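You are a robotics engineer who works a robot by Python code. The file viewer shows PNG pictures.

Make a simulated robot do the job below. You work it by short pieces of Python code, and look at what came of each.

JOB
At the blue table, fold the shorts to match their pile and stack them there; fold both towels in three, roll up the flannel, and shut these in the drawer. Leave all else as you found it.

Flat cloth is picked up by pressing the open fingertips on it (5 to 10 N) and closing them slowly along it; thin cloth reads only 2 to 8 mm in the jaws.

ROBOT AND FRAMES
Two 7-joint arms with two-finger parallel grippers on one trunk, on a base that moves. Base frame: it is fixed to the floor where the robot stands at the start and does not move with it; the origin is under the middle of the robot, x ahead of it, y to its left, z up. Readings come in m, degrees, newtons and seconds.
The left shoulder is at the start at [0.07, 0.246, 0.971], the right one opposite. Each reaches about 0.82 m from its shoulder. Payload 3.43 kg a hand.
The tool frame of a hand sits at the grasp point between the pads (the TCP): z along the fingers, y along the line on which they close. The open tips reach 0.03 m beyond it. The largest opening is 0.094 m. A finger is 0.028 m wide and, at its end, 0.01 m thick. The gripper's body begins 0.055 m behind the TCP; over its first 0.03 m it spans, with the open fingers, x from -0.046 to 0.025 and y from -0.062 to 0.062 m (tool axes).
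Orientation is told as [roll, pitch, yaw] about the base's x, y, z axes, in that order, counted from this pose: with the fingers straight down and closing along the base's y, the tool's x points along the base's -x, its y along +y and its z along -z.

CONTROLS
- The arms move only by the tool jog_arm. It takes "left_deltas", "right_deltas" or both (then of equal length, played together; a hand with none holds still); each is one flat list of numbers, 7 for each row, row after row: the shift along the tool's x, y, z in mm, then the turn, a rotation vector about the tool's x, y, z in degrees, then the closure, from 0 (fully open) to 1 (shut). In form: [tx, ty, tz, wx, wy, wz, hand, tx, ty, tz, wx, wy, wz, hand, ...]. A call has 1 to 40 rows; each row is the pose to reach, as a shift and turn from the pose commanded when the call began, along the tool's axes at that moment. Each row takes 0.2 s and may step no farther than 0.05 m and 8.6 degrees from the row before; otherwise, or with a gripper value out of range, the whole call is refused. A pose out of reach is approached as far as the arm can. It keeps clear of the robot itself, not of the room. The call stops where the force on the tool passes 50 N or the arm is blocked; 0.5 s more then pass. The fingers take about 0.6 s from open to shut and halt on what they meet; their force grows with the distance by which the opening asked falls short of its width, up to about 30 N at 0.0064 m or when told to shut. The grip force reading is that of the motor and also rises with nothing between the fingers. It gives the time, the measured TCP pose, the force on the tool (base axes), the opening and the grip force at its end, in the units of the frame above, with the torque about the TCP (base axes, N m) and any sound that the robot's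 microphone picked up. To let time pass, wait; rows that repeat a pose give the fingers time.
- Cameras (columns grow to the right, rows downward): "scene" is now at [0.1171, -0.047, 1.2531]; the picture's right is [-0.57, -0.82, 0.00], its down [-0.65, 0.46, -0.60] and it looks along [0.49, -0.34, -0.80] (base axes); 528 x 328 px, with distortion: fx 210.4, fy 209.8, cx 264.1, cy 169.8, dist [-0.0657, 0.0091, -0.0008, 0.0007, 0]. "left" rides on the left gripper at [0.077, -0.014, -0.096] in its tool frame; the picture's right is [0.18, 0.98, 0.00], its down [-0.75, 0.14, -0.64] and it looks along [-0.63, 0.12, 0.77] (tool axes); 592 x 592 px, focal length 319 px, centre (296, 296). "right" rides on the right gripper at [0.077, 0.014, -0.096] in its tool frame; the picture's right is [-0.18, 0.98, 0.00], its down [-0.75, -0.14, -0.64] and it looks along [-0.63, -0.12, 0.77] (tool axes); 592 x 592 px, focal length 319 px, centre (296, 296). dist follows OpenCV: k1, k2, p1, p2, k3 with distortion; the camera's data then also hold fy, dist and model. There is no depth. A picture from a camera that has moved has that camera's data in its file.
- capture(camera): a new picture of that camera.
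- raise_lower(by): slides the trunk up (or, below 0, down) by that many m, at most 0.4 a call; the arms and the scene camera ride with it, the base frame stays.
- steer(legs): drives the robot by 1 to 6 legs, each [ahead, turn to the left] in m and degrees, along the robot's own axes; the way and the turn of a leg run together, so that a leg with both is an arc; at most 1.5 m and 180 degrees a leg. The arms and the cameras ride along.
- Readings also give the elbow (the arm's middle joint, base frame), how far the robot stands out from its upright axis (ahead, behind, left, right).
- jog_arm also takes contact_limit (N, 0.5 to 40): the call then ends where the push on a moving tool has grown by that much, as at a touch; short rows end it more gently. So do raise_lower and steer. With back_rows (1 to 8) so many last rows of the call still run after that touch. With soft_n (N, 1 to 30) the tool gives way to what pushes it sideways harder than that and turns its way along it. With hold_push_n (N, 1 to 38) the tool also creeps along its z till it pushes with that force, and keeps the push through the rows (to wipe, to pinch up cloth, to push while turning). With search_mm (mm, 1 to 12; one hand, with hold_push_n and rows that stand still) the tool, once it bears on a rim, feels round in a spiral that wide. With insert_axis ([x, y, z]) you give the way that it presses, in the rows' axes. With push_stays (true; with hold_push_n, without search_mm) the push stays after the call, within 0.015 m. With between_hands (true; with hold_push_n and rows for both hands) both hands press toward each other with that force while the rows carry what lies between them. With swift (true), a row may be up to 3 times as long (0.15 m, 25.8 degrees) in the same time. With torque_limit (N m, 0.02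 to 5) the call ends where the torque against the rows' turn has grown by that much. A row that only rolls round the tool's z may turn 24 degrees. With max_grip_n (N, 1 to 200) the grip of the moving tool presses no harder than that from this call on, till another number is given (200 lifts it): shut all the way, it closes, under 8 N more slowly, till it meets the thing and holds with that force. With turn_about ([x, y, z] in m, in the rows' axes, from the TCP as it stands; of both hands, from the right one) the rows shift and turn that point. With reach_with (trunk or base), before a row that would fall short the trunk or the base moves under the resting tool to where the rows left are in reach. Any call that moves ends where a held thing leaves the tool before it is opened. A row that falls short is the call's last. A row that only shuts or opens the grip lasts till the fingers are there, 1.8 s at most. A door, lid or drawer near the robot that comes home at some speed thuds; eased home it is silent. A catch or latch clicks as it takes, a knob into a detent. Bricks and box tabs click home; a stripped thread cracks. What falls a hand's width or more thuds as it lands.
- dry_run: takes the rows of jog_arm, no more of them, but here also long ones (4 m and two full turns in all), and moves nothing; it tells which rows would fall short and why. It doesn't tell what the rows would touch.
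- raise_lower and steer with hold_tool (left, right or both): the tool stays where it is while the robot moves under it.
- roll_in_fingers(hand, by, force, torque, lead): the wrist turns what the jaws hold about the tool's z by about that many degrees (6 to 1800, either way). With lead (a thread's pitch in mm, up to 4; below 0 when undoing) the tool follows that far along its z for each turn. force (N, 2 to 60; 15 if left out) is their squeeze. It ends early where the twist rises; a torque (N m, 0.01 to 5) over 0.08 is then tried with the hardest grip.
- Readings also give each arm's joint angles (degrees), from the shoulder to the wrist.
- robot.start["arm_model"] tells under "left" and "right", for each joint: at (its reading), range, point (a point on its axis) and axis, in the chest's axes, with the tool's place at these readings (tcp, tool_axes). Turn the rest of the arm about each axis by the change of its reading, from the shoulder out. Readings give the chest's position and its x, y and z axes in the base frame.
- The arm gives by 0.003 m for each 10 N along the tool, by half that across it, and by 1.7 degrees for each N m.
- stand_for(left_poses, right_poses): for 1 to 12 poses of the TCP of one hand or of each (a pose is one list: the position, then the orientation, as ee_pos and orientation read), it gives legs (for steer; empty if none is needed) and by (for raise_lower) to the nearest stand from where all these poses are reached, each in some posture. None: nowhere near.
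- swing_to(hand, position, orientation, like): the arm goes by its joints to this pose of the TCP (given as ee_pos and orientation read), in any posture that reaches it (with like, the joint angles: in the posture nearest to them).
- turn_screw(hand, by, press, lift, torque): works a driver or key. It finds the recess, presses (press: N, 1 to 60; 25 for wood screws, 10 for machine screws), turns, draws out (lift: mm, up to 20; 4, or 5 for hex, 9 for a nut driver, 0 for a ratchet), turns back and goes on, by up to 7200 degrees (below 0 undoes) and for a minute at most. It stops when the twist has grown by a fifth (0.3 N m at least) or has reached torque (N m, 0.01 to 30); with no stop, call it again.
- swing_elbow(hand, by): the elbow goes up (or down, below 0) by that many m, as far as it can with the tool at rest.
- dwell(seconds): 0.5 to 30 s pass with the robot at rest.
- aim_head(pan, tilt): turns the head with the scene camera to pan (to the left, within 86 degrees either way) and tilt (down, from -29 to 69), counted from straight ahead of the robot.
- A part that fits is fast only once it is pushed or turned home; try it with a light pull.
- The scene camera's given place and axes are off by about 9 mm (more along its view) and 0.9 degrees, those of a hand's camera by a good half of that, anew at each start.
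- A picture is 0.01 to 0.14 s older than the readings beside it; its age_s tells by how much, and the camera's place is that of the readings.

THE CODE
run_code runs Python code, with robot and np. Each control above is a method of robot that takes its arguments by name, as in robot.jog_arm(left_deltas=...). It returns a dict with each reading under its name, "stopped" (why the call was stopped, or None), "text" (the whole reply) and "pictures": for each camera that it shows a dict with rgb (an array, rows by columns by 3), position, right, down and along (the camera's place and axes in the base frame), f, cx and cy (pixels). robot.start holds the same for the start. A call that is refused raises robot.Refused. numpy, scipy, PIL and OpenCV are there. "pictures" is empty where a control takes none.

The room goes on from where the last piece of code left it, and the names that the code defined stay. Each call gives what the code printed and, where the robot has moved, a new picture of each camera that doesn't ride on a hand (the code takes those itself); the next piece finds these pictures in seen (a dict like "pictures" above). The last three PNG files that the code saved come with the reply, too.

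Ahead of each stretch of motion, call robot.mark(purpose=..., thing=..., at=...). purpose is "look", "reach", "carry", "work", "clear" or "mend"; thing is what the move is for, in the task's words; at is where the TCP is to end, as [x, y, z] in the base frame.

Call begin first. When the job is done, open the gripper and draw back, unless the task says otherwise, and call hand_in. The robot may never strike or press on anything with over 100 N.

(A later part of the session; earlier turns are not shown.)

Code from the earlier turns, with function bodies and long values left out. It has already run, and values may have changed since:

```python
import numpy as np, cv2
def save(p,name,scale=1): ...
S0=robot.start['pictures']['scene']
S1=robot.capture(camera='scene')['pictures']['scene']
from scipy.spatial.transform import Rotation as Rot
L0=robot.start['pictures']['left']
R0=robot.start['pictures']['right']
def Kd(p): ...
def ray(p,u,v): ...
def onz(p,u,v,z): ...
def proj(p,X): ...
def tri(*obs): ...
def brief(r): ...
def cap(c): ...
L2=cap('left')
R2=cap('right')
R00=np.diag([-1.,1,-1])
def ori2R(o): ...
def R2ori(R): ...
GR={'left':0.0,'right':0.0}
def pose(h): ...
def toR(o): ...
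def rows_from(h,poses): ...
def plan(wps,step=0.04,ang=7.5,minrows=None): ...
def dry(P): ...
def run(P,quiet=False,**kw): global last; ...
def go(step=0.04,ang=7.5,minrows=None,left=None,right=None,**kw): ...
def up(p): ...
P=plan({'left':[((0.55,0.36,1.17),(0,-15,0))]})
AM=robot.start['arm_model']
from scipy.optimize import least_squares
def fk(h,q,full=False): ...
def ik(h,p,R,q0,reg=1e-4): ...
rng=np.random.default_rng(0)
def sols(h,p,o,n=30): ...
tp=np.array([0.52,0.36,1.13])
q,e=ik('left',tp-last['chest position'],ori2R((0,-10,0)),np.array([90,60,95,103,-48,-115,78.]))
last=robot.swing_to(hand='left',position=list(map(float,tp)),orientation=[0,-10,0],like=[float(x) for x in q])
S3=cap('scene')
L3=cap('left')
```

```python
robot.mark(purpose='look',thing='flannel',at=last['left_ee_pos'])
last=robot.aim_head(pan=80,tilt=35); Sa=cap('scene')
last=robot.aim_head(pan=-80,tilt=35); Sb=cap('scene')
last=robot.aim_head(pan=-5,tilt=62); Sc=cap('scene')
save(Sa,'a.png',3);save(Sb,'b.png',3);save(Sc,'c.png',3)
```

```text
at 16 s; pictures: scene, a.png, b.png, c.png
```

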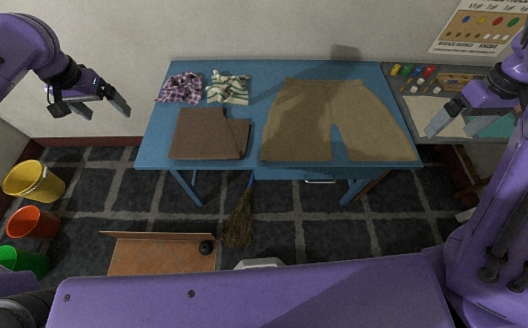

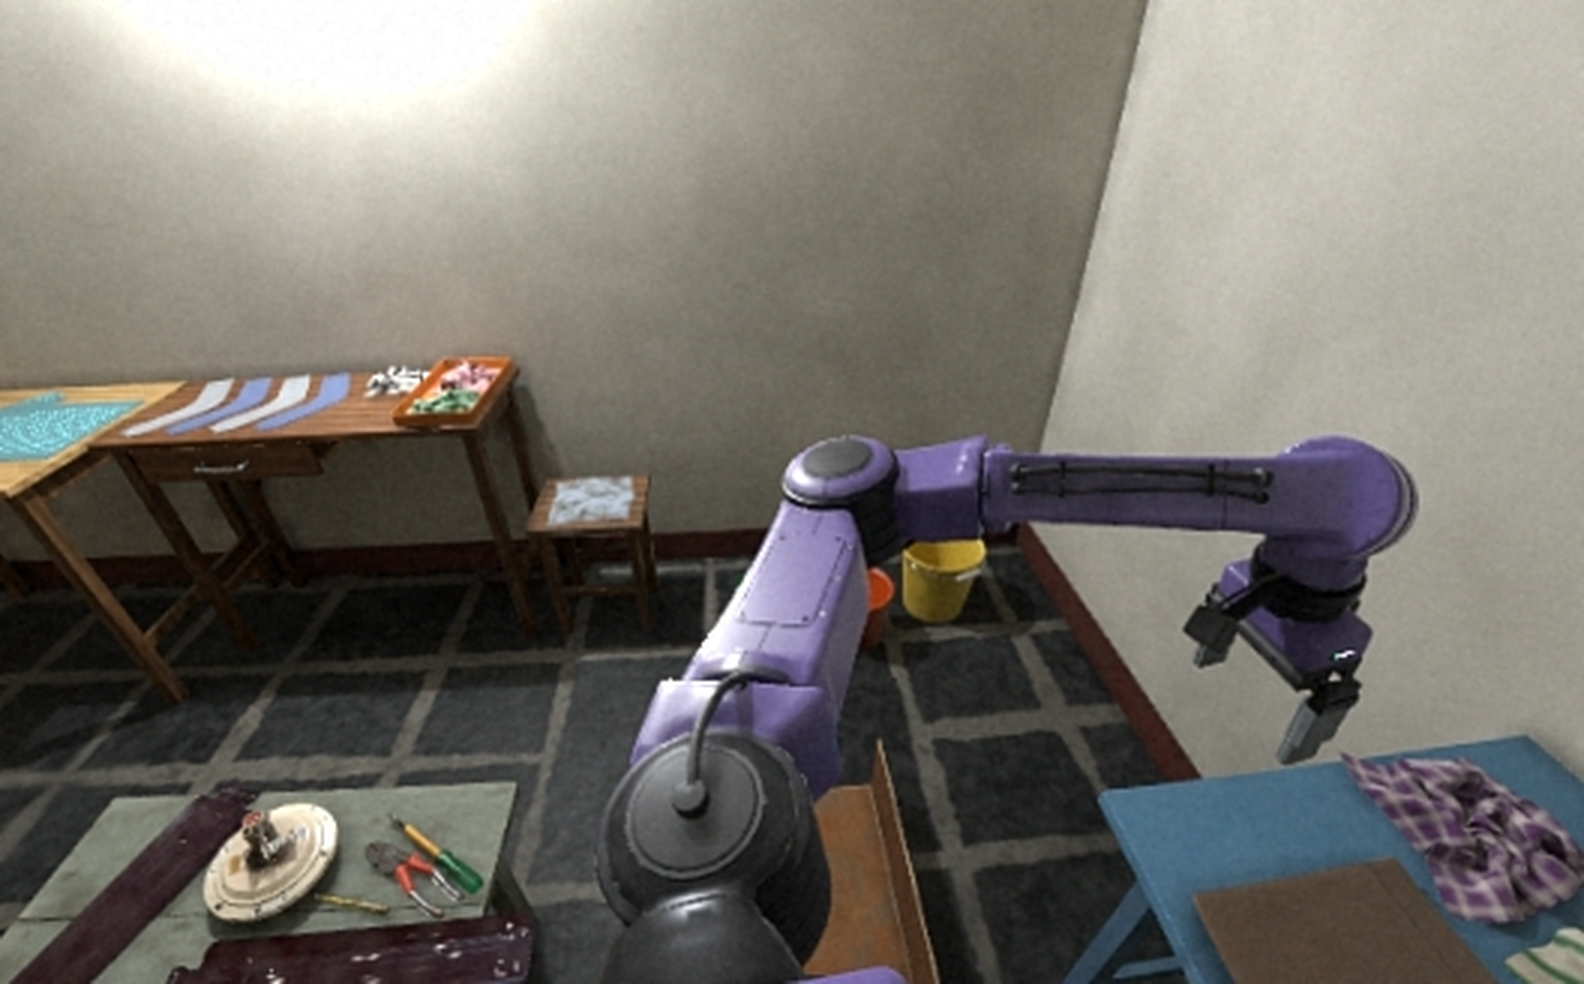

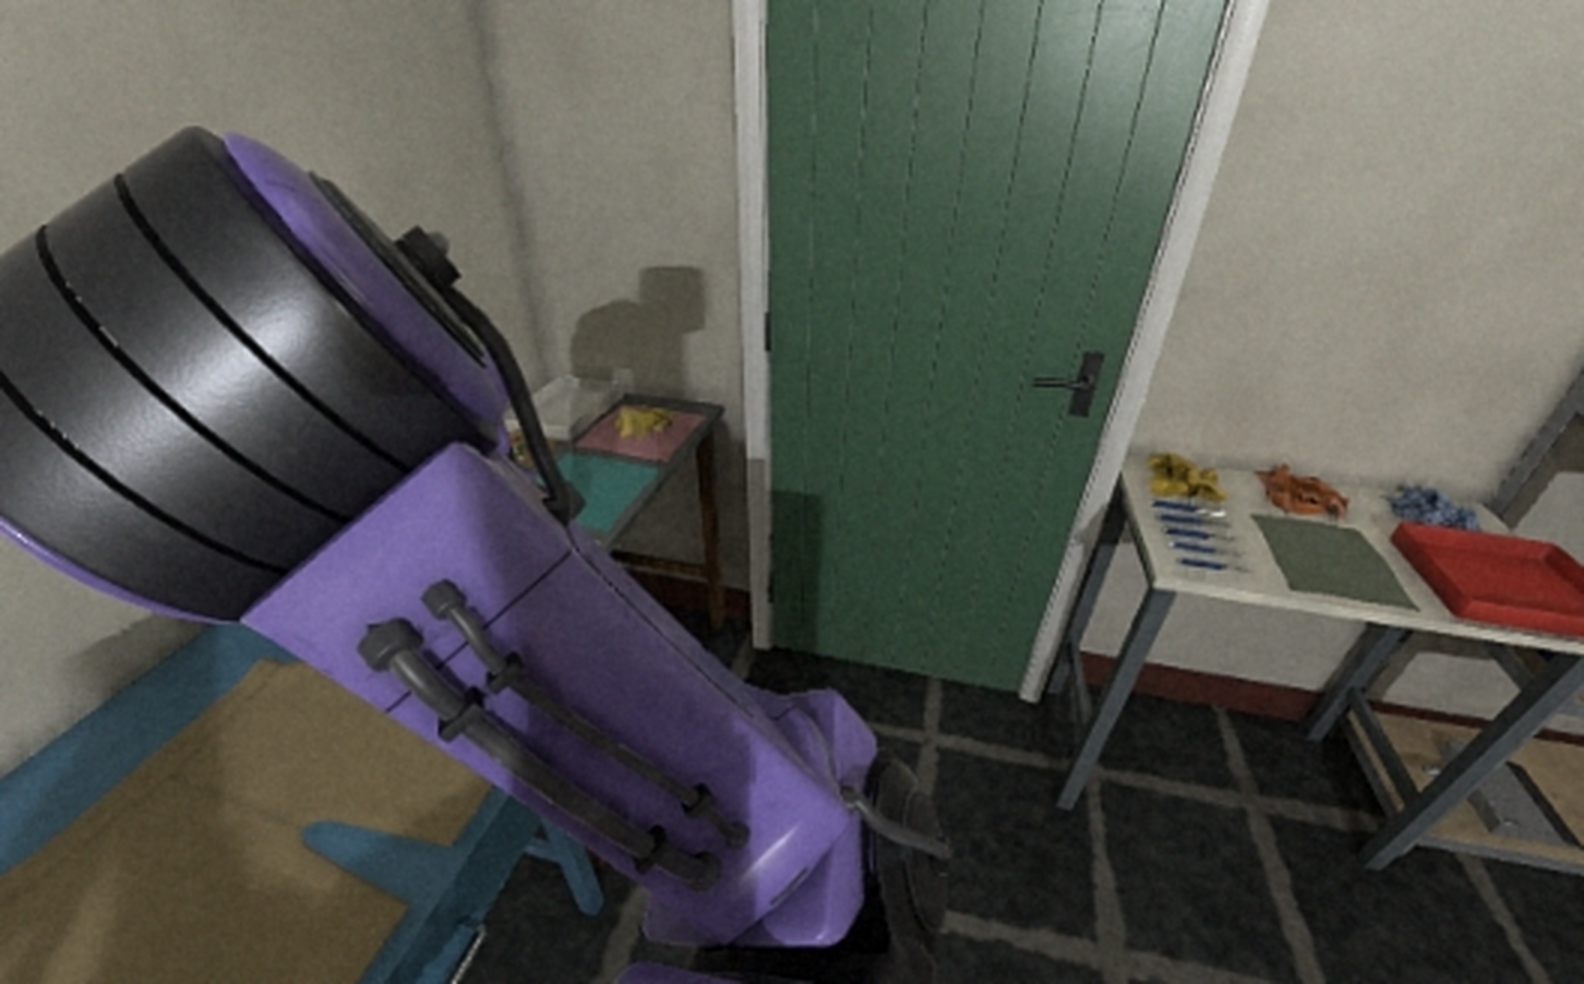

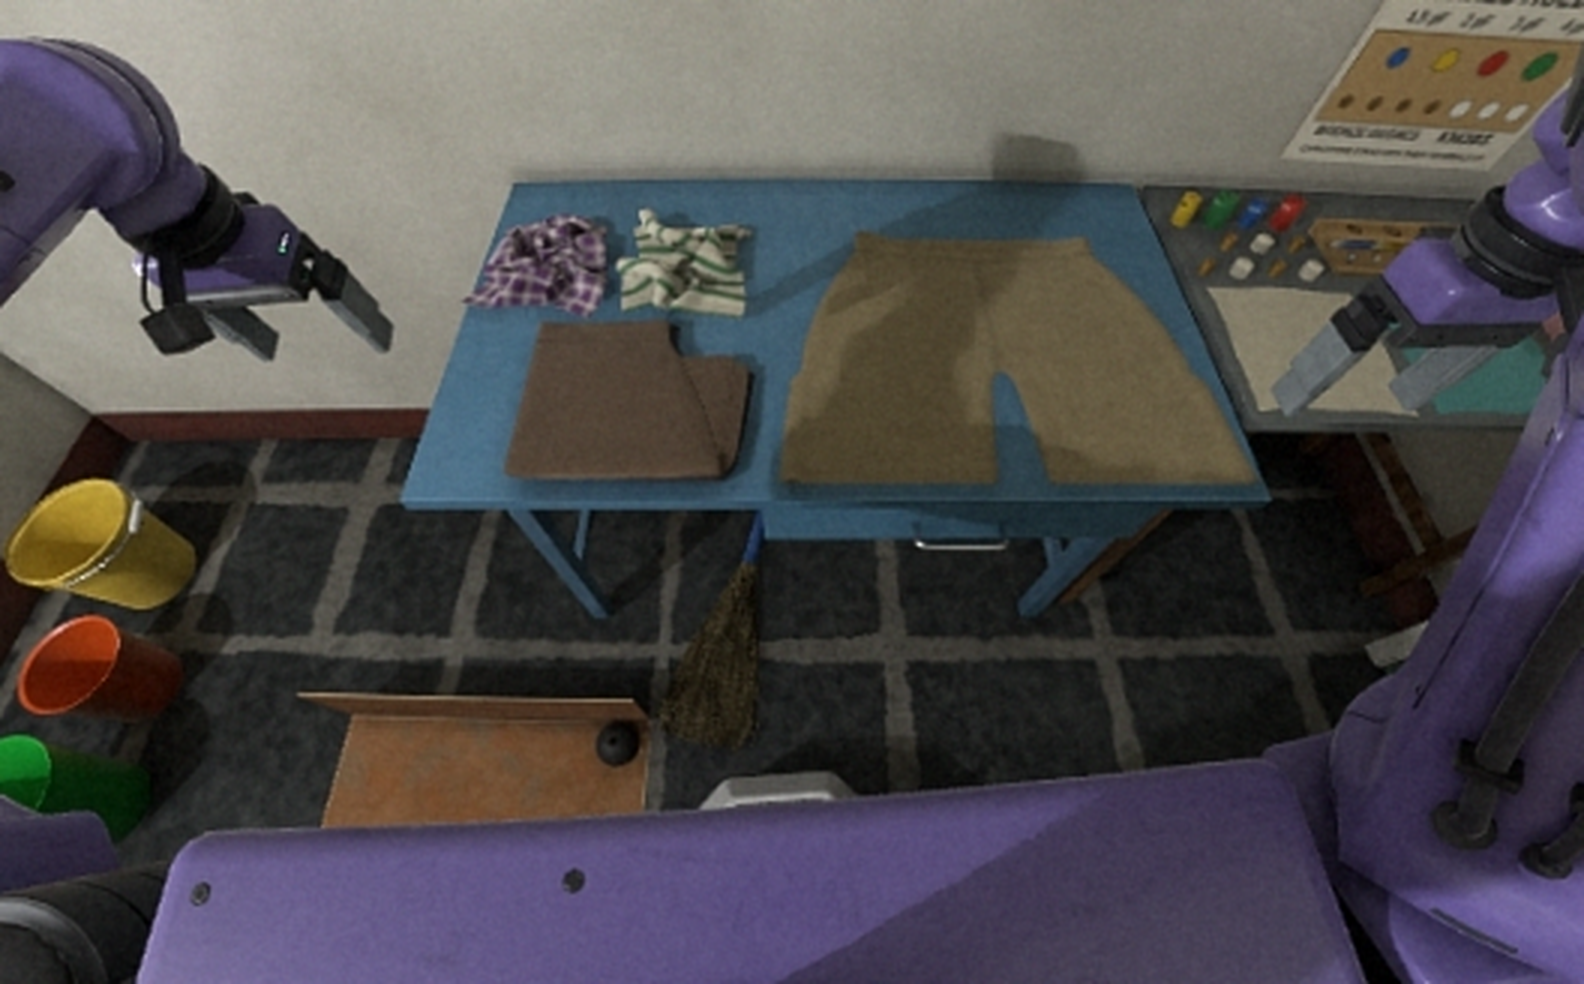

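```python
def L180(u,v,s): return 591-(u/s-0.5+0.5/s), 591-(v/s-0.5+0.5/s)
def S(u,v,s=3): return (u+0.5)/s-0.5,(v+0.5)/s-0.5
def H(u,v,s): return 591-((u+0.5)/s-0.5),591-((v+0.5)/s-0.5)
print('FL',tri((Sc,*S(403,498)),(S3,*S(559,621)),(L3,*H(393,987,2)),(L2,*H(20,481,1.5)),(S1,*S(503,485))))
print('BL',tri((Sc,*S(514,184)),(S3,*S(745,375)),(L3,*H(632,453,2)),(S1,*S(738,258))))
print('FR',tri((Sc,*S(1270,497)),(S3,*S(1504,908)),(R2,*H(641,585,1.5)),(R0,*S(135,455,1.5))))
print('BR',tri((Sc,*S(1135,185)),(S3,*S(1352,502)),(S1,*S(1445,378)),(S0,*S(785,128))))
print('FL hand',tri((L3,*H(393,987,2)),(L2,*H(20,481,1.5))))
print('pile corner',tri((L3,*H(705,654,2)),(L2,*H(278,315,1.5)),(Sc,*S(541,323))))
print('pile corner',tri((L3,*H(663,997,2)),(L2,*H(149,474,1.5)),(Sc,*S(505,472))))
def ortho(p,x0,x1,y0,y1,z,res=0.001,grid=0.05,T=None):
    xs=np.arange(x1,x0,-res); ys=np.arange(y1,y0,-res)
    X,Y=np.meshgrid(xs,ys,indexing='ij'); P=np.stack([X.ravel(),Y.ravel(),np.full(X.size,z)],-1)
    if T is not None: P=T(P)
    uv=proj(p,P).reshape(*X.shape,2).astype(np.float32)
    im=cv2.remap(p['rgb'],uv[...,0],uv[...,1],cv2.INTER_CUBIC)
    im=np.ascontiguousarray(im)
    if grid:
        ov=im.copy()
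        for x in np.arange(np.ceil(x0/grid)*grid,x1,grid):
            i=int(round((x1-x)/res)); cv2.line(ov,(0,i),(im.shape[1],i),(255,255,255),1)
        for y in np.arange(np.ceil(y0/grid)*grid,y1,grid):
            j=int(round((y1-y)/res)); cv2.line(ov,(j,0),(j,im.shape[0]),(255,255,255),1)
        im=cv2.addWeighted(ov,0.25,im,0.75,0)
        for x in np.arange(np.ceil(x0/grid)*grid,x1,grid):
            i=int(round((x1-x)/res)); cv2.putText(im,'%.2f'%x,(2,i-2),0,0.4,(255,255,0),1)
        for y in np.arange(np.ceil(y0/grid)*grid,y1,grid):
            j=int(round((y1-y)/res)); cv2.putText(im,'%.2f'%y,(j-16,12),0,0.4,(255,255,0),1)
    return im
save(ortho(Sc,0.35,1.3,-0.85,0.6,0.785),'a.png')
save(ortho(Sc,-0.1,1.2,-1.2,1.2,0.0,res=0.002,grid=0.1),'b.png')
save(Sa['rgb'][100:200,30:240],'c.png',7)
```

```text
FL (array([0.5403, 0.4626, 0.8036]), [0.007411984665943875, 0.004361990194108628, 0.00412656607266477, 0.0017568441477005137, 0.0023112335651538853])
BL (array([1.2171, 0.4154, 0.7842]), [0.0032482415763569407, 0.004547196047584911, 0.007196864917278258, 0.0028464783652114214])
FR (array([ 0.4733, -0.6941,  0.7637]), [0.0026593462540988183, 0.006468212521423077, 0.004645941685612878, 0.0055138937838341276])
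BR (array([ 1.1226, -0.7273,  0.7818]), [2.6276702248687753e-05, 0.0028869738001417677, 0.00657720739451359, 0.00393930096814608])
FL hand (array([0.5395, 0.4662, 0.8026]), [0.0010526616503098822, 0.0010526616503099264])
pile corner (array([0.8165, 0.3041, 0.8258]), [0.0012906674466575147, 0.0020618230640657292, 0.003253639987030027])
pile corner (array([0.5532, 0.3163, 0.8344]), [0.0016596745100348903, 0.000656975691473575, 0.0019228631013895785])
at 16 s; pictures: a.png, b.png, c.png
```

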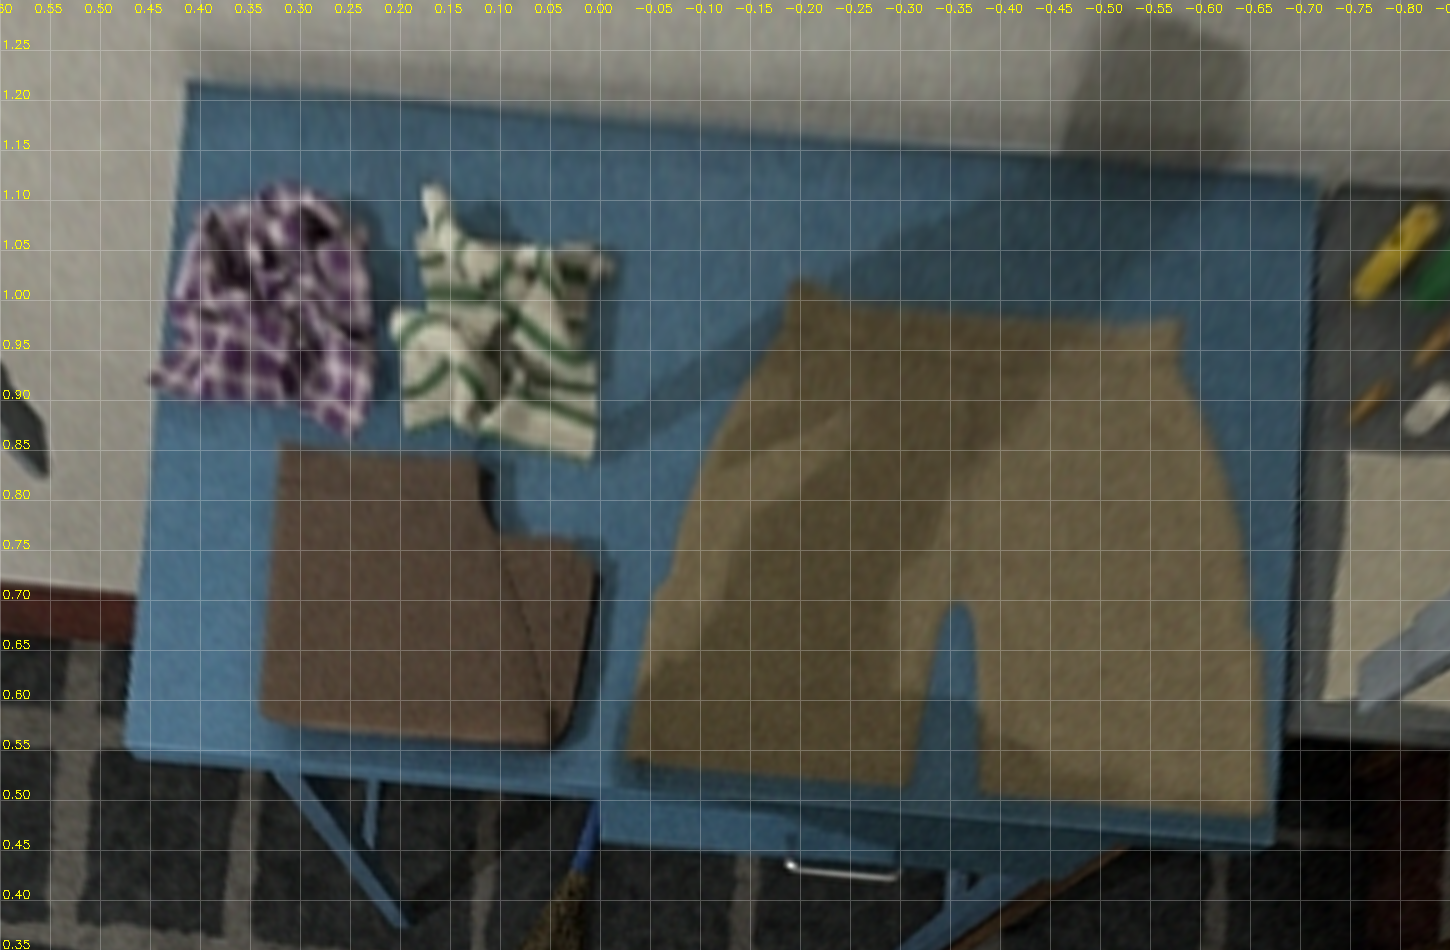

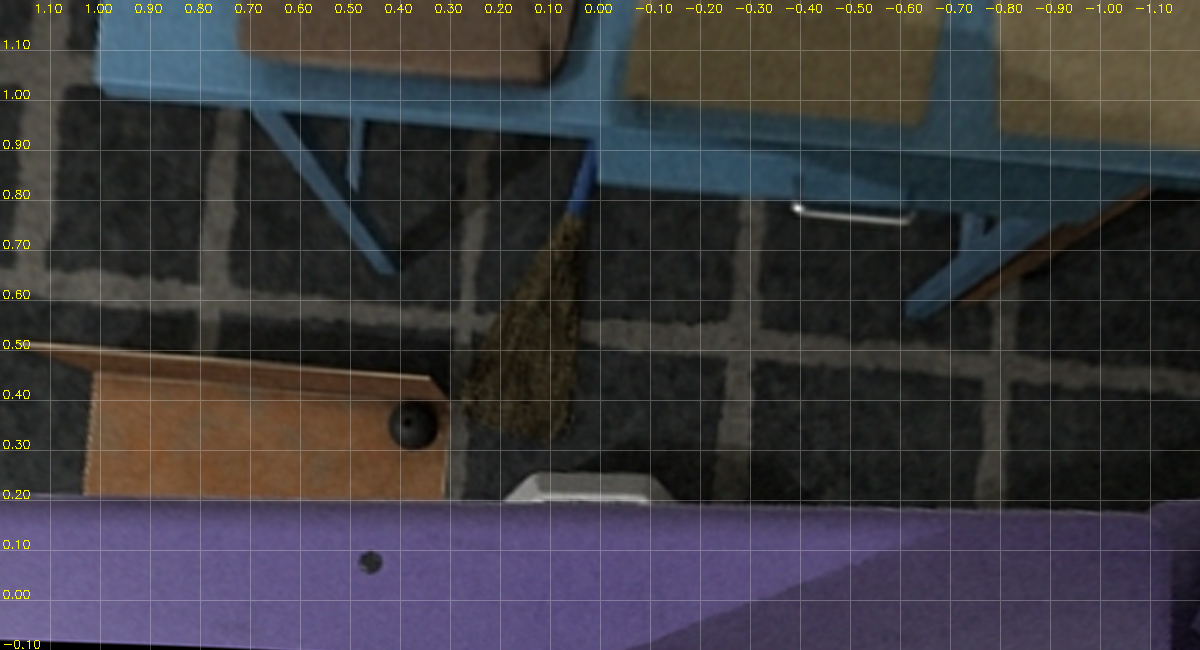

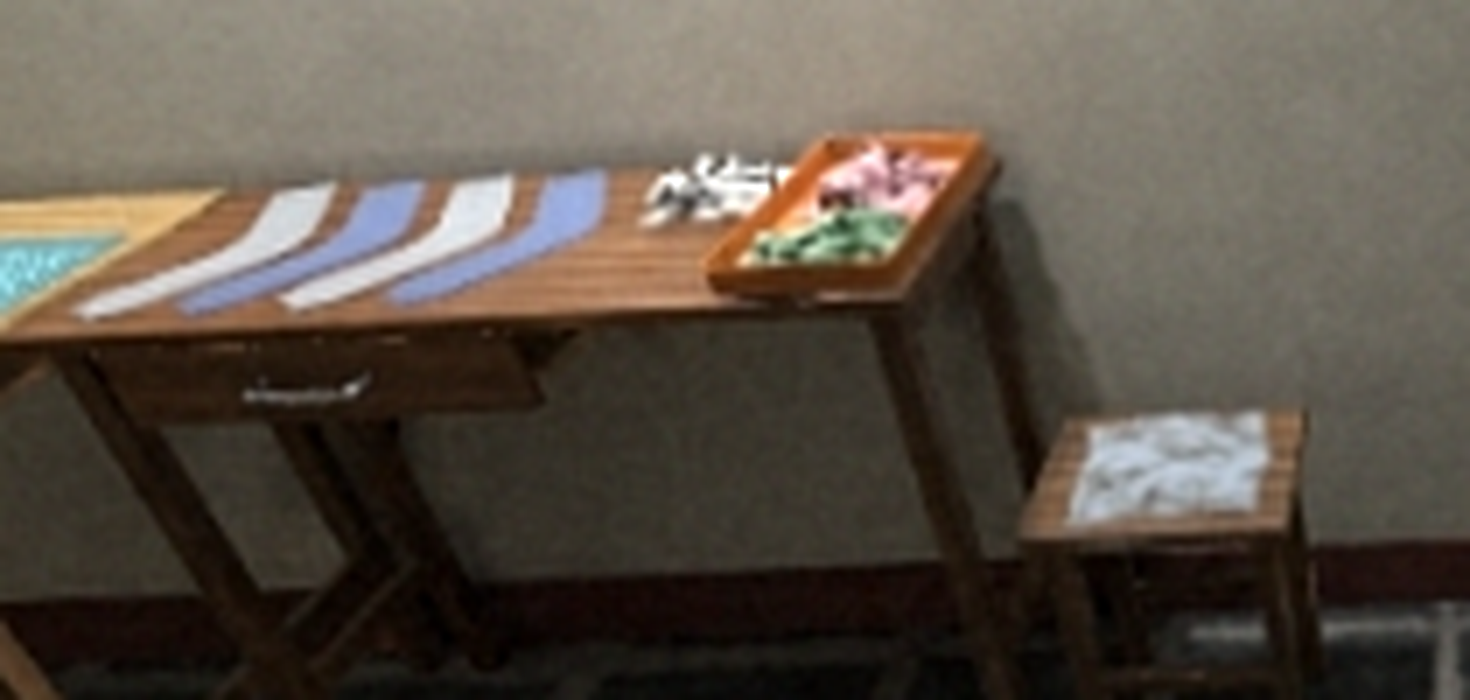

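```python
print(tri((S0,*S(765,868)),(Sc,*S(835,772))), tri((S0,*S(640,962)),(Sc,*S(725,776))))
for z in (0.1,0.2,0.3,0.5,0.7): print(z,onz(S0,*S(765,868),z),onz(Sc,*S(835,772),z),onz(S0,*S(640,962),z),onz(Sc,*S(725,776),z))
a=ortho(R0,0.1,0.7,-0.9,0.3,0.0,res=0.002,grid=0.1); b=ortho(L0,0.1,0.7,-0.5,0.7,0.0,res=0.002,grid=0.1)
c=ortho(R2,0.1,0.7,-0.9,0.3,0.0,res=0.002,grid=0.1); d=ortho(L2,0.1,0.7,-0.5,0.7,0.0,res=0.002,grid=0.1)
save(np.vstack([np.hstack([b,a]),np.hstack([d,c])]),'a.png')
a=ortho(L2,0.45,0.95,-0.1,0.45,0.828,res=0.0008); b=ortho(L3,0.45,0.95,-0.1,0.45,0.828,res=0.0008)
save(np.hstack([a,b]),'b.png')
save(up(L2)[190:380,90:360],'c.png',5)
```

```text
(array([ 0.2001, -0.0711,  0.5615]), [0.00035137263927097114, 0.00035137263927096496]) (array([0.2264, 0.1015, 0.3463]), [0.001493118840001096, 0.001493118840001159])
0.1 [ 0.256  -0.0876  0.1   ] [ 0.2393 -0.1029  0.1   ] [0.2543 0.1425 0.1   ] [0.251  0.1241 0.1   ]
0.2 [ 0.2439 -0.0841  0.2   ] [ 0.2308 -0.096   0.2   ] [0.2424 0.1261 0.2   ] [0.2416 0.1147 0.2   ]
0.3 [ 0.2319 -0.0806  0.3   ] [ 0.2222 -0.089   0.3   ] [0.2305 0.1096 0.3   ] [0.2322 0.1054 0.3   ]
0.5 [ 0.2078 -0.0735  0.5   ] [ 0.2052 -0.0751  0.5   ] [0.2067 0.0768 0.5   ] [0.2134 0.0867 0.5   ]
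0.7 [ 0.1837 -0.0665  0.7   ] [ 0.1881 -0.0612  0.7   ] [0.1829 0.0439 0.7   ] [0.1947 0.068  0.7   ]
at 16 s; pictures: a.png, b.png, c.png
```

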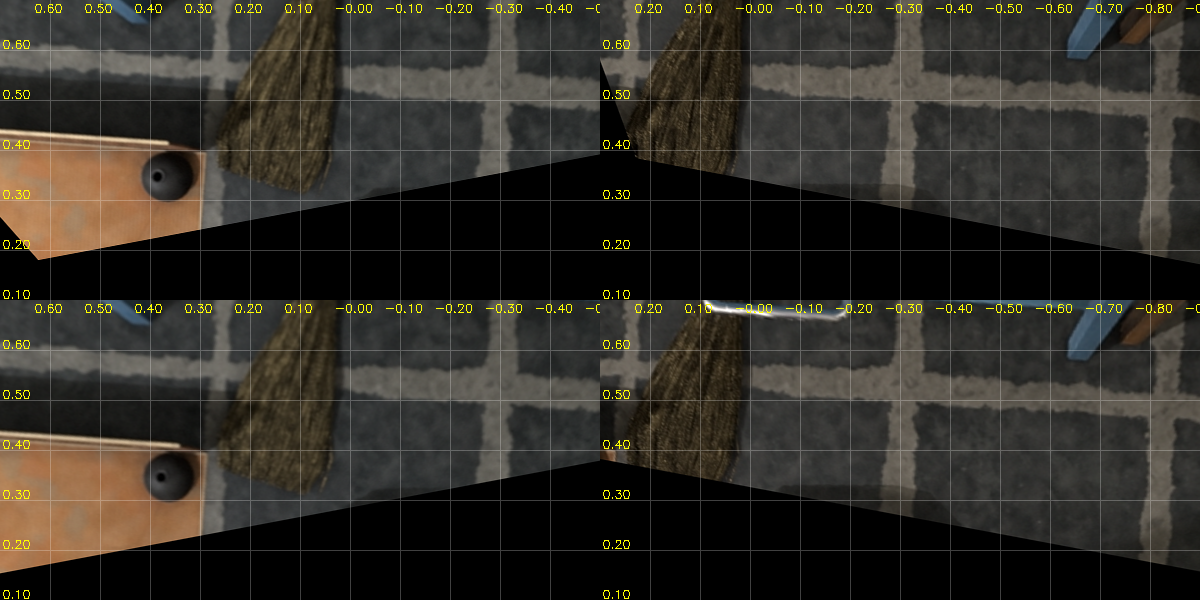

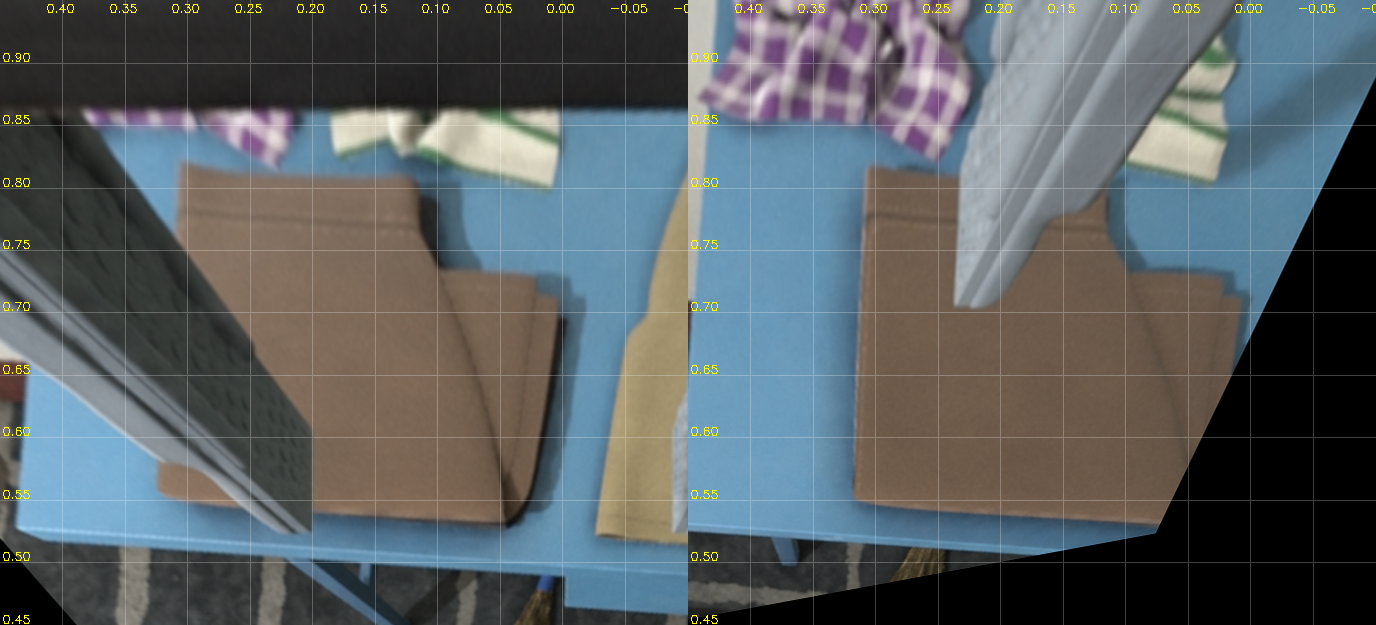

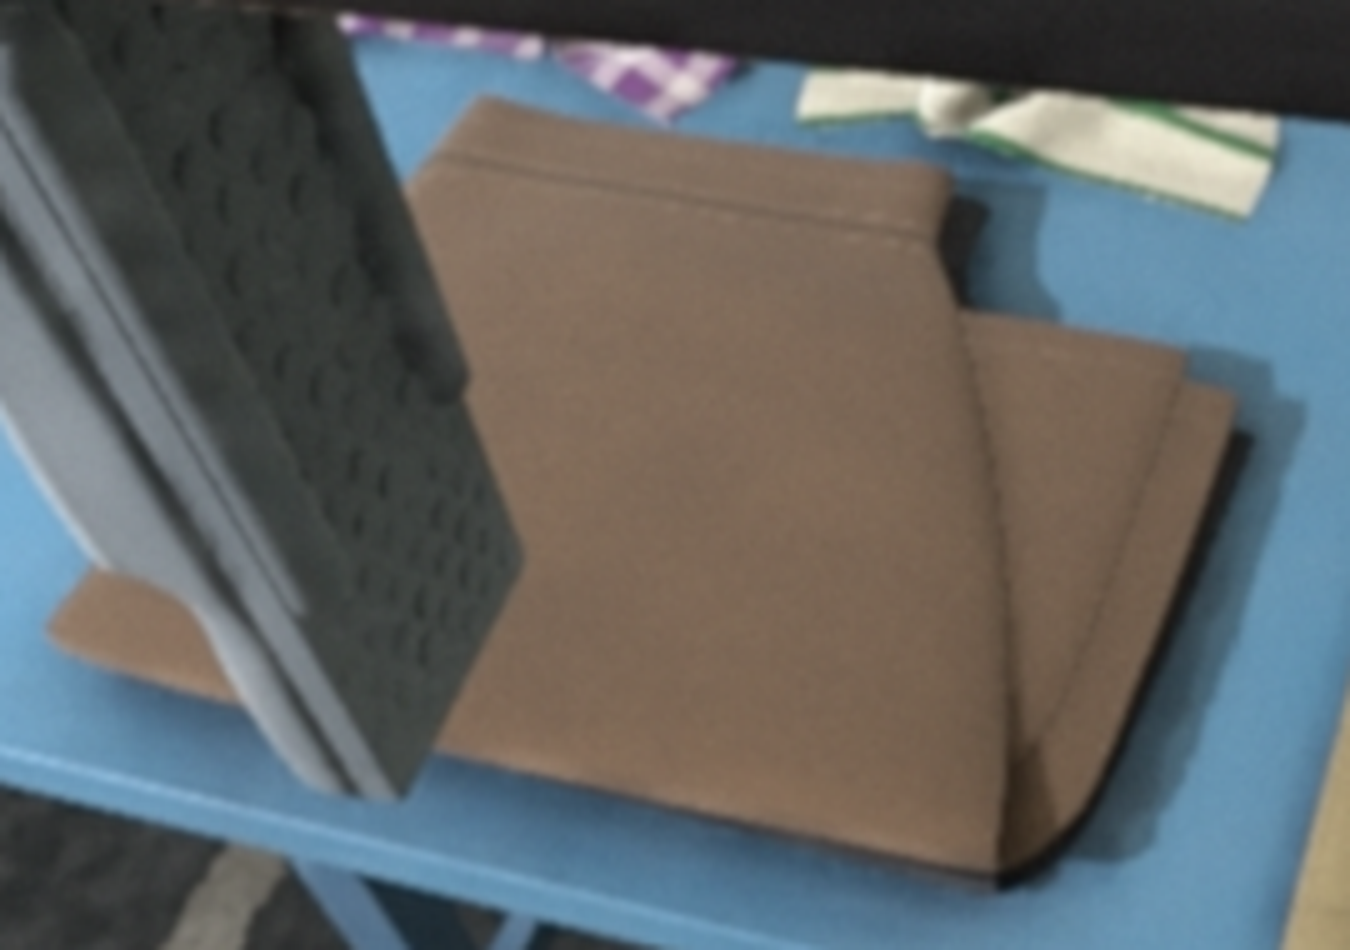

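```python
import time
TH=np.radians(-4.4); TO=np.array([0.490,-0.340]); ZT=0.787
Ea=np.array([np.cos(TH),np.sin(TH)]); Eb=np.array([-np.sin(TH),np.cos(TH)])
def W(a,b,z=None):
    p=TO+a*Ea+b*Eb; return np.array([p[0],p[1],ZT if z is None else z])
def TB(p): d=np.array(p[:2])-TO; return np.array([d@Ea,d@Eb,p[2]])
def TT(P): return np.c_[TO+P[:,:1]*Ea+P[:,1:2]*Eb,P[:,2]]
def top(p,a0=-0.1,a1=0.7,b0=-0.4,b1=0.85,z=None,res=0.001,grid=0.05): return ortho(p,a0,a1,b0,b1,ZT if z is None else z,res,grid,TT)
def O(roll=0,pitch=0,yaw=0,spin=0):
    "orientation in table axes: spin about the fingers first, then roll, pitch, yaw"
    return Rot.from_euler('z',np.degrees(TH),degrees=True).as_matrix()@Rot.from_euler('xyz',[roll,pitch,yaw],degrees=True).as_matrix()@Rot.from_euler('z',spin,degrees=True).as_matrix()@R00
QN={'left':np.array([95,55,85,100,-48,-112,75.]),'right':np.array([95,55,-85,100,48,-112,-75.])}
def chk(h,p,R,base,cz,q0=None):
    Rb=Rot.from_euler('z',base[2],degrees=True).as_matrix(); c=np.array([base[0],base[1],cz])
    q,e=ik(h,Rb.T@(np.array(p)-c),Rb.T@R,QN[h] if q0 is None else q0)
    pts=fk(h,q,True)[2]
    return q.round(0),round(e,3),(pts[3]+[0,0,cz]).round(2),(pts[5]+[0,0,cz]).round(2)
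def B(a,b,hd): p=W(a,b); return (p[0],p[1],hd+np.degrees(TH))
for hd in (10,0,-15,-25):
  b=B(-0.25,-0.04,hd); print('heading',hd,b)
  for nm,h,p,R in [('R hem0','right',W(0.05,0.29,0.817),O(0,0,0)),('R hem0 yaw90','right',W(0.05,0.29,0.817),O(0,-15,90)),('R hem1','right',W(0.05,-0.29,0.83),O(30,0,0)),
                 ('L w0','left',W(0.46,0.17,0.817),O(0,-10,0)),('L w1','left',W(0.46,-0.17,0.83),O(0,-25,0))]:
    print('  ',nm,*chk(h,p,R,b,1.03))
save(np.vstack([top(Sc),top(R2,a1=0.5)]),'a.png')
```

```text
heading 10 (np.float64(0.2376680508181972), np.float64(-0.3607023530573722), np.float64(5.6))
   R hem0 [  85.  -23.   90.   68.   53.  101. -111.] 0.319 [ 0.32 -0.11  1.01] [0.35 0.23 1.01]
   R hem0 yaw90 [ 110.  -23.   70.   79.   89.   59. -172.] 0.267 [ 0.31 -0.11  1.11] [0.32 0.21 0.99]
   R hem1 [154.  -3. -42. 144.  74. -68. -61.] 0.215 [ 0.22 -0.25  1.28] [ 0.26 -0.41  0.99]
   L w0 [ 87.  -8.  90.  11. -67. -88.  35.] 0.192 [0.35 0.18 1.02] [0.68 0.1  1.  ]
   L w1 [ 85. -23.  90.  33. -97. -66.  68.] 0.791 [0.32 0.11 1.01] [ 0.54 -0.15  0.99]
heading 0 (np.float64(0.2376680508181972), np.float64(-0.3607023530573722), np.float64(-4.4))
   R hem0 [  83.  -23.   90.   75.   54.   92. -109.] 0.733 [ 0.32 -0.11  1.  ] [0.31 0.23 1.  ]
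   R hem0 yaw90 [  99.  -23.   78.   82.   71.   62. -172.] 0.542 [ 0.32 -0.11  1.06] [0.28 0.22 0.99]
   R hem1 [158.  -9. -25. 144.  78. -63. -58.] 0.0 [ 0.2  -0.21  1.29] [ 0.3  -0.34  0.99]
   L w0 [ 89.  17.  85.  39. -63. -92.  49.] 0.0 [0.36 0.3  1.02] [0.68 0.21 1.  ]
   L w1 [ 86. -23.  90.  19. -91. -73.  67.] 0.382 [0.32 0.11 1.01] [ 0.59 -0.1   1.  ]
heading -15 (np.float64(0.2376680508181972), np.float64(-0.3607023530573722), np.float64(-19.4))
   R hem0 [  75.  -23.   90.   85.   50.   83. -111.] 1.32 [ 0.32 -0.11  0.96] [0.24 0.22 0.98]
   R hem0 yaw90 [  89.  -23.   81.   90.   59.   56. -172.] 1.094 [ 0.32 -0.11  1.02] [0.22 0.21 0.97]
   R hem1 [157.  -8.  -4. 132.  69. -58. -45.] 0.0 [ 0.21 -0.21  1.28] [ 0.38 -0.26  0.99]
   L w0 [ 90.  51.  86.  70. -67. -93.  62.] 0.0 [0.27 0.45 1.03] [0.6  0.38 1.  ]
   L w1 [ 92.  -0.  77.  38. -76. -82.  81.] 0.0 [0.36 0.22 1.03] [0.64 0.04 1.  ]
heading -25 (np.float64(0.2376680508181972), np.float64(-0.3607023530573722), np.float64(-29.4))
   R hem0 [ 170.  147.  -83.  141.  -20.   55. -138.] 3.874 [ 0.03 -0.38  0.77] [ 0.07 -0.05  0.84]
   R hem0 yaw90 [  57.  -23.   90.   90. -101.  -74.   16.] 1.336 [ 0.28 -0.11  0.89] [0.2  0.21 0.95]
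   R hem1 [153. -11.   6. 122.  66. -59. -39.] 0.0 [ 0.22 -0.19  1.27] [ 0.42 -0.19  0.99]
   L w0 [ 91.  71.  85.  82. -67. -93.  64.] 0.0 [0.19 0.51 1.03] [0.52 0.48 1.  ]
   L w1 [ 93.  23.  80.  62. -82. -87.  94.] 0.0 [0.35 0.33 1.04] [0.63 0.15 1.  ]
at 16 s; pictures: a.png
```

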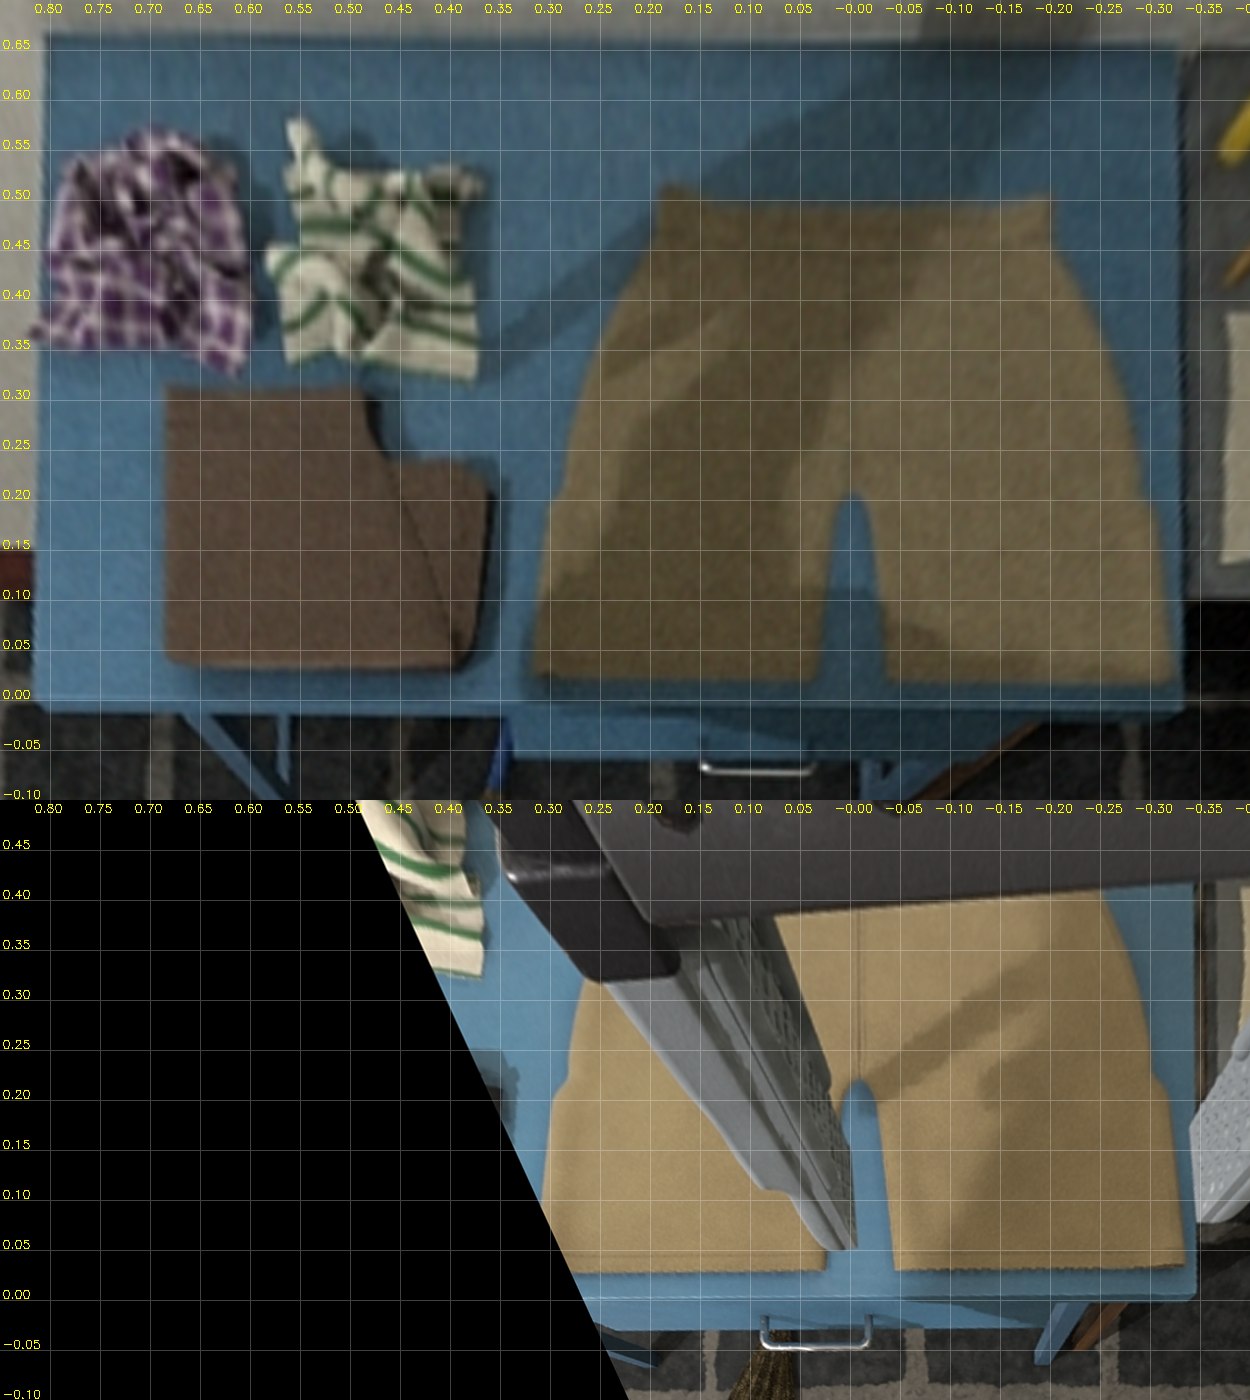

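```python
PRE={}
for h in ('left','right'):
    m=AM[h]; ax=np.array(m['axis']); ax/=np.linalg.norm(ax,axis=1)[:,None]
    Ks=[np.array([[0,-a[2],a[1]],[a[2],0,-a[0]],[-a[1],a[0],0]]) for a in ax]
    PRE[h]=(ax,np.array(m['point']),np.array(m['at']),Ks,[k@k for k in Ks],np.array(m['tcp']),np.array(m['tool_axes']).T,np.array(m['range']))
def fk(h,q,full=False):
    ax,pt,at,Ks,K2,tcp,Rt,rg=PRE[h]; R=np.eye(3); t=np.zeros(3); pts=np.zeros((7,3)); axs=np.zeros((7,3)); th=np.radians(np.array(q)-at); s=np.sin(th); c=1-np.cos(th)
    for i in range(7):
        pts[i]=R@pt[i]+t; axs[i]=R@ax[i]; R=R@(np.eye(3)+s[i]*Ks[i]+c[i]*K2[i]); t=pts[i]-R@pt[i]
    return (R@tcp+t,R@Rt,pts,axs) if full else (R@tcp+t,R@Rt)
def ik(h,p,R,q0,reg=None,it=60):
    rg=PRE[h][7]; q=np.clip(np.array(q0,float),rg[:,0]+3,rg[:,1]-3)
    for k in range(it):
        P,Rt,pts,axs=fk(h,q,True)
        e=np.r_[p-P,0.25*cv2.Rodrigues(R@Rt.T)[0].ravel()]
        if np.linalg.norm(e)<2e-4: break
        J=np.vstack([np.cross(axs,P-pts).T,0.25*axs.T]); w=np.ones(7)
        for _ in range(2):
            Jw=J*w; dq=np.degrees(w*(Jw.T@np.linalg.solve(Jw@Jw.T+1e-3*np.eye(6),e)))
            bad=((q<=rg[:,0]+3.01)&(dq<0))|((q>=rg[:,1]-3.01)&(dq>0))
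            if not bad.any(): break
            w[bad]=0
        q=np.clip(q+dq/max(1,np.abs(dq).max()/15),rg[:,0]+3,rg[:,1]-3)
    return q,float(np.linalg.norm(e))
def foldpose(t,h):
    a,hw,hh=(0.06,0.30,0.23) if h=='left' else (0.45,0.19,0.15)
    z=0.817+hh*(1-abs(1-2*t))
    return W(a,hw*(1-2*t),z),O(0,-25*t,90)
def rep(b,ts,cz=1.05):
    print('base',b)
    for t in ts:
        for h in ('left','right'): print('   ',t,h,*chk(h,*foldpose(t,h),B(*b),cz))
rep((-0.23,-0.14,65),(0,0.25,0.5))
rep((-0.23-0.33*np.cos(np.radians(65)),-0.14-0.33*np.sin(np.radians(65)),65),(0.4,0.75,1))
rep((-0.32,-0.48,45),(0.4,0.75,1))
```

```text
base (-0.23, -0.14, 65)
    0 left [ 92.  -1.  79.  66. -54. -97. 121.] 0.0 [0.36 0.21 1.06] [ 0.52 -0.08  1.01]
    0 right [ 98.  -6. -67.  61.  98. -90. -49.] 0.0 [ 0.36 -0.24  1.08] [ 0.59 -0.48  1.01]
    0.25 left [ 113.   -7.   82.   86.  -41. -102.  146.] 0.0 [0.33 0.18 1.16] [ 0.37 -0.15  1.12]
    0.25 right [109. -10. -73.  86. 105. -95. -68.] 0.0 [ 0.35 -0.22  1.14] [ 0.48 -0.53  1.08]
    0.5 left [ 142.  -20.   90.   80.  -15. -107.  156.] 0.005 [0.23 0.12 1.26] [ 0.21 -0.21  1.23]
    0.5 right [ 118.   -6.  -82.   96.  108. -106.  -79.] 0.0 [ 0.33 -0.24  1.18] [ 0.38 -0.57  1.15]
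base (np.float64(-0.3694640263744308), np.float64(-0.4390815697220945), 65)
    0.4 left [ 105.  -20.   90.   32.  -56. -105.  110.] 0.071 [0.32 0.12 1.12] [ 0.54 -0.13  1.17]
    0.4 right [ 98.  21. -64.   7.  95. -90. -26.] 0.101 [ 0.33 -0.38  1.07] [ 0.64 -0.5   1.11]
    0.75 left [ 107.  -20.   84.   64.  -59. -102.  143.] 0.07 [0.32 0.12 1.12] [ 0.39 -0.21  1.11]
    0.75 right [ 95.  30. -69.  11. 112. -95. -38.] 0.021 [ 0.31 -0.41  1.06] [ 0.58 -0.61  1.07]
    1 left [  81.  -20.   84.   84.  -84. -108.  166.] 0.13 [0.33 0.12 1.01] [ 0.27 -0.21  0.98]
    1 right [ 96.  26. -62.  40. 115. -89. -67.] 0.0 [ 0.32 -0.4   1.06] [ 0.5  -0.67  0.99]
base (-0.32, -0.48, 45)
    0.4 left [ 109.   10.   79.   48.  -42. -117.  121.] 0.0 [0.35 0.27 1.14] [0.63 0.09 1.19]
    0.4 right [101. -12. -50.  20.  80. -74. -29.] 0.159 [ 0.36 -0.21  1.09] [ 0.69 -0.21  1.09]
    0.75 left [ 113.    3.   75.   82.  -46. -109.  155.] 0.0 [0.34 0.23 1.16] [ 0.46 -0.08  1.11]
    0.75 right [ 93.   3. -56.   5.  94. -84. -30.] 0.067 [ 0.36 -0.29  1.05] [ 0.69 -0.31  1.06]
    1 left [109. -20.  66.  80. -51. -98. 169.] 0.013 [0.32 0.12 1.12] [ 0.35 -0.19  0.99]
    1 right [ 87.   8. -63.  11. 111. -83. -45.] 0.014 [ 0.35 -0.31  1.02] [ 0.68 -0.39  0.99]
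at 16 s; pictures: none, as the robot has not moved
```

```python
P=plan({'right':[((0.42,-0.46,1.12),(0,0,115))]},ang=8)
d=dry(P)
if 'short' not in d['text']:
    robot.mark(purpose='look',thing='room for the base at the blue table',at=[0.42,-0.46,1.12])
    run(P); Rb1=cap('right'); save(up(Rb1),'r.png',2)
```

```text
DRY 15 rows: every row is in reach
stopped None; time_s 19.6; 
left [0.5202, 0.3601, 1.1298] [-0.1, -10.0, -0.3] F [-0.3, 0.5, 0.3] open 0.0938 grip 0.1 q [99.8, 70.1, 93.7, 101.3, -51.4, -114.3, 68.7]
right [0.4199, -0.4604, 1.1206] [0.1, 0.0, 115.0] F [0.1, -0.9, -0.4] open 0.0938 grip 0.1 q [162.2, 7.6, -31.3, 107.1, 20.5, -63.1, -132.0]
base [-0.0028, 0.0006, -0.0] chest [0.0001, -0.0001, 1.2208] out [0.56, 0.27, 0.58, 0.56] head [-5.0, 62.0]
EXTRA ["right joints allow a turn about the tool's z of: [230.0, -50.0]"]
at 20 s; pictures: scene, r.png
```

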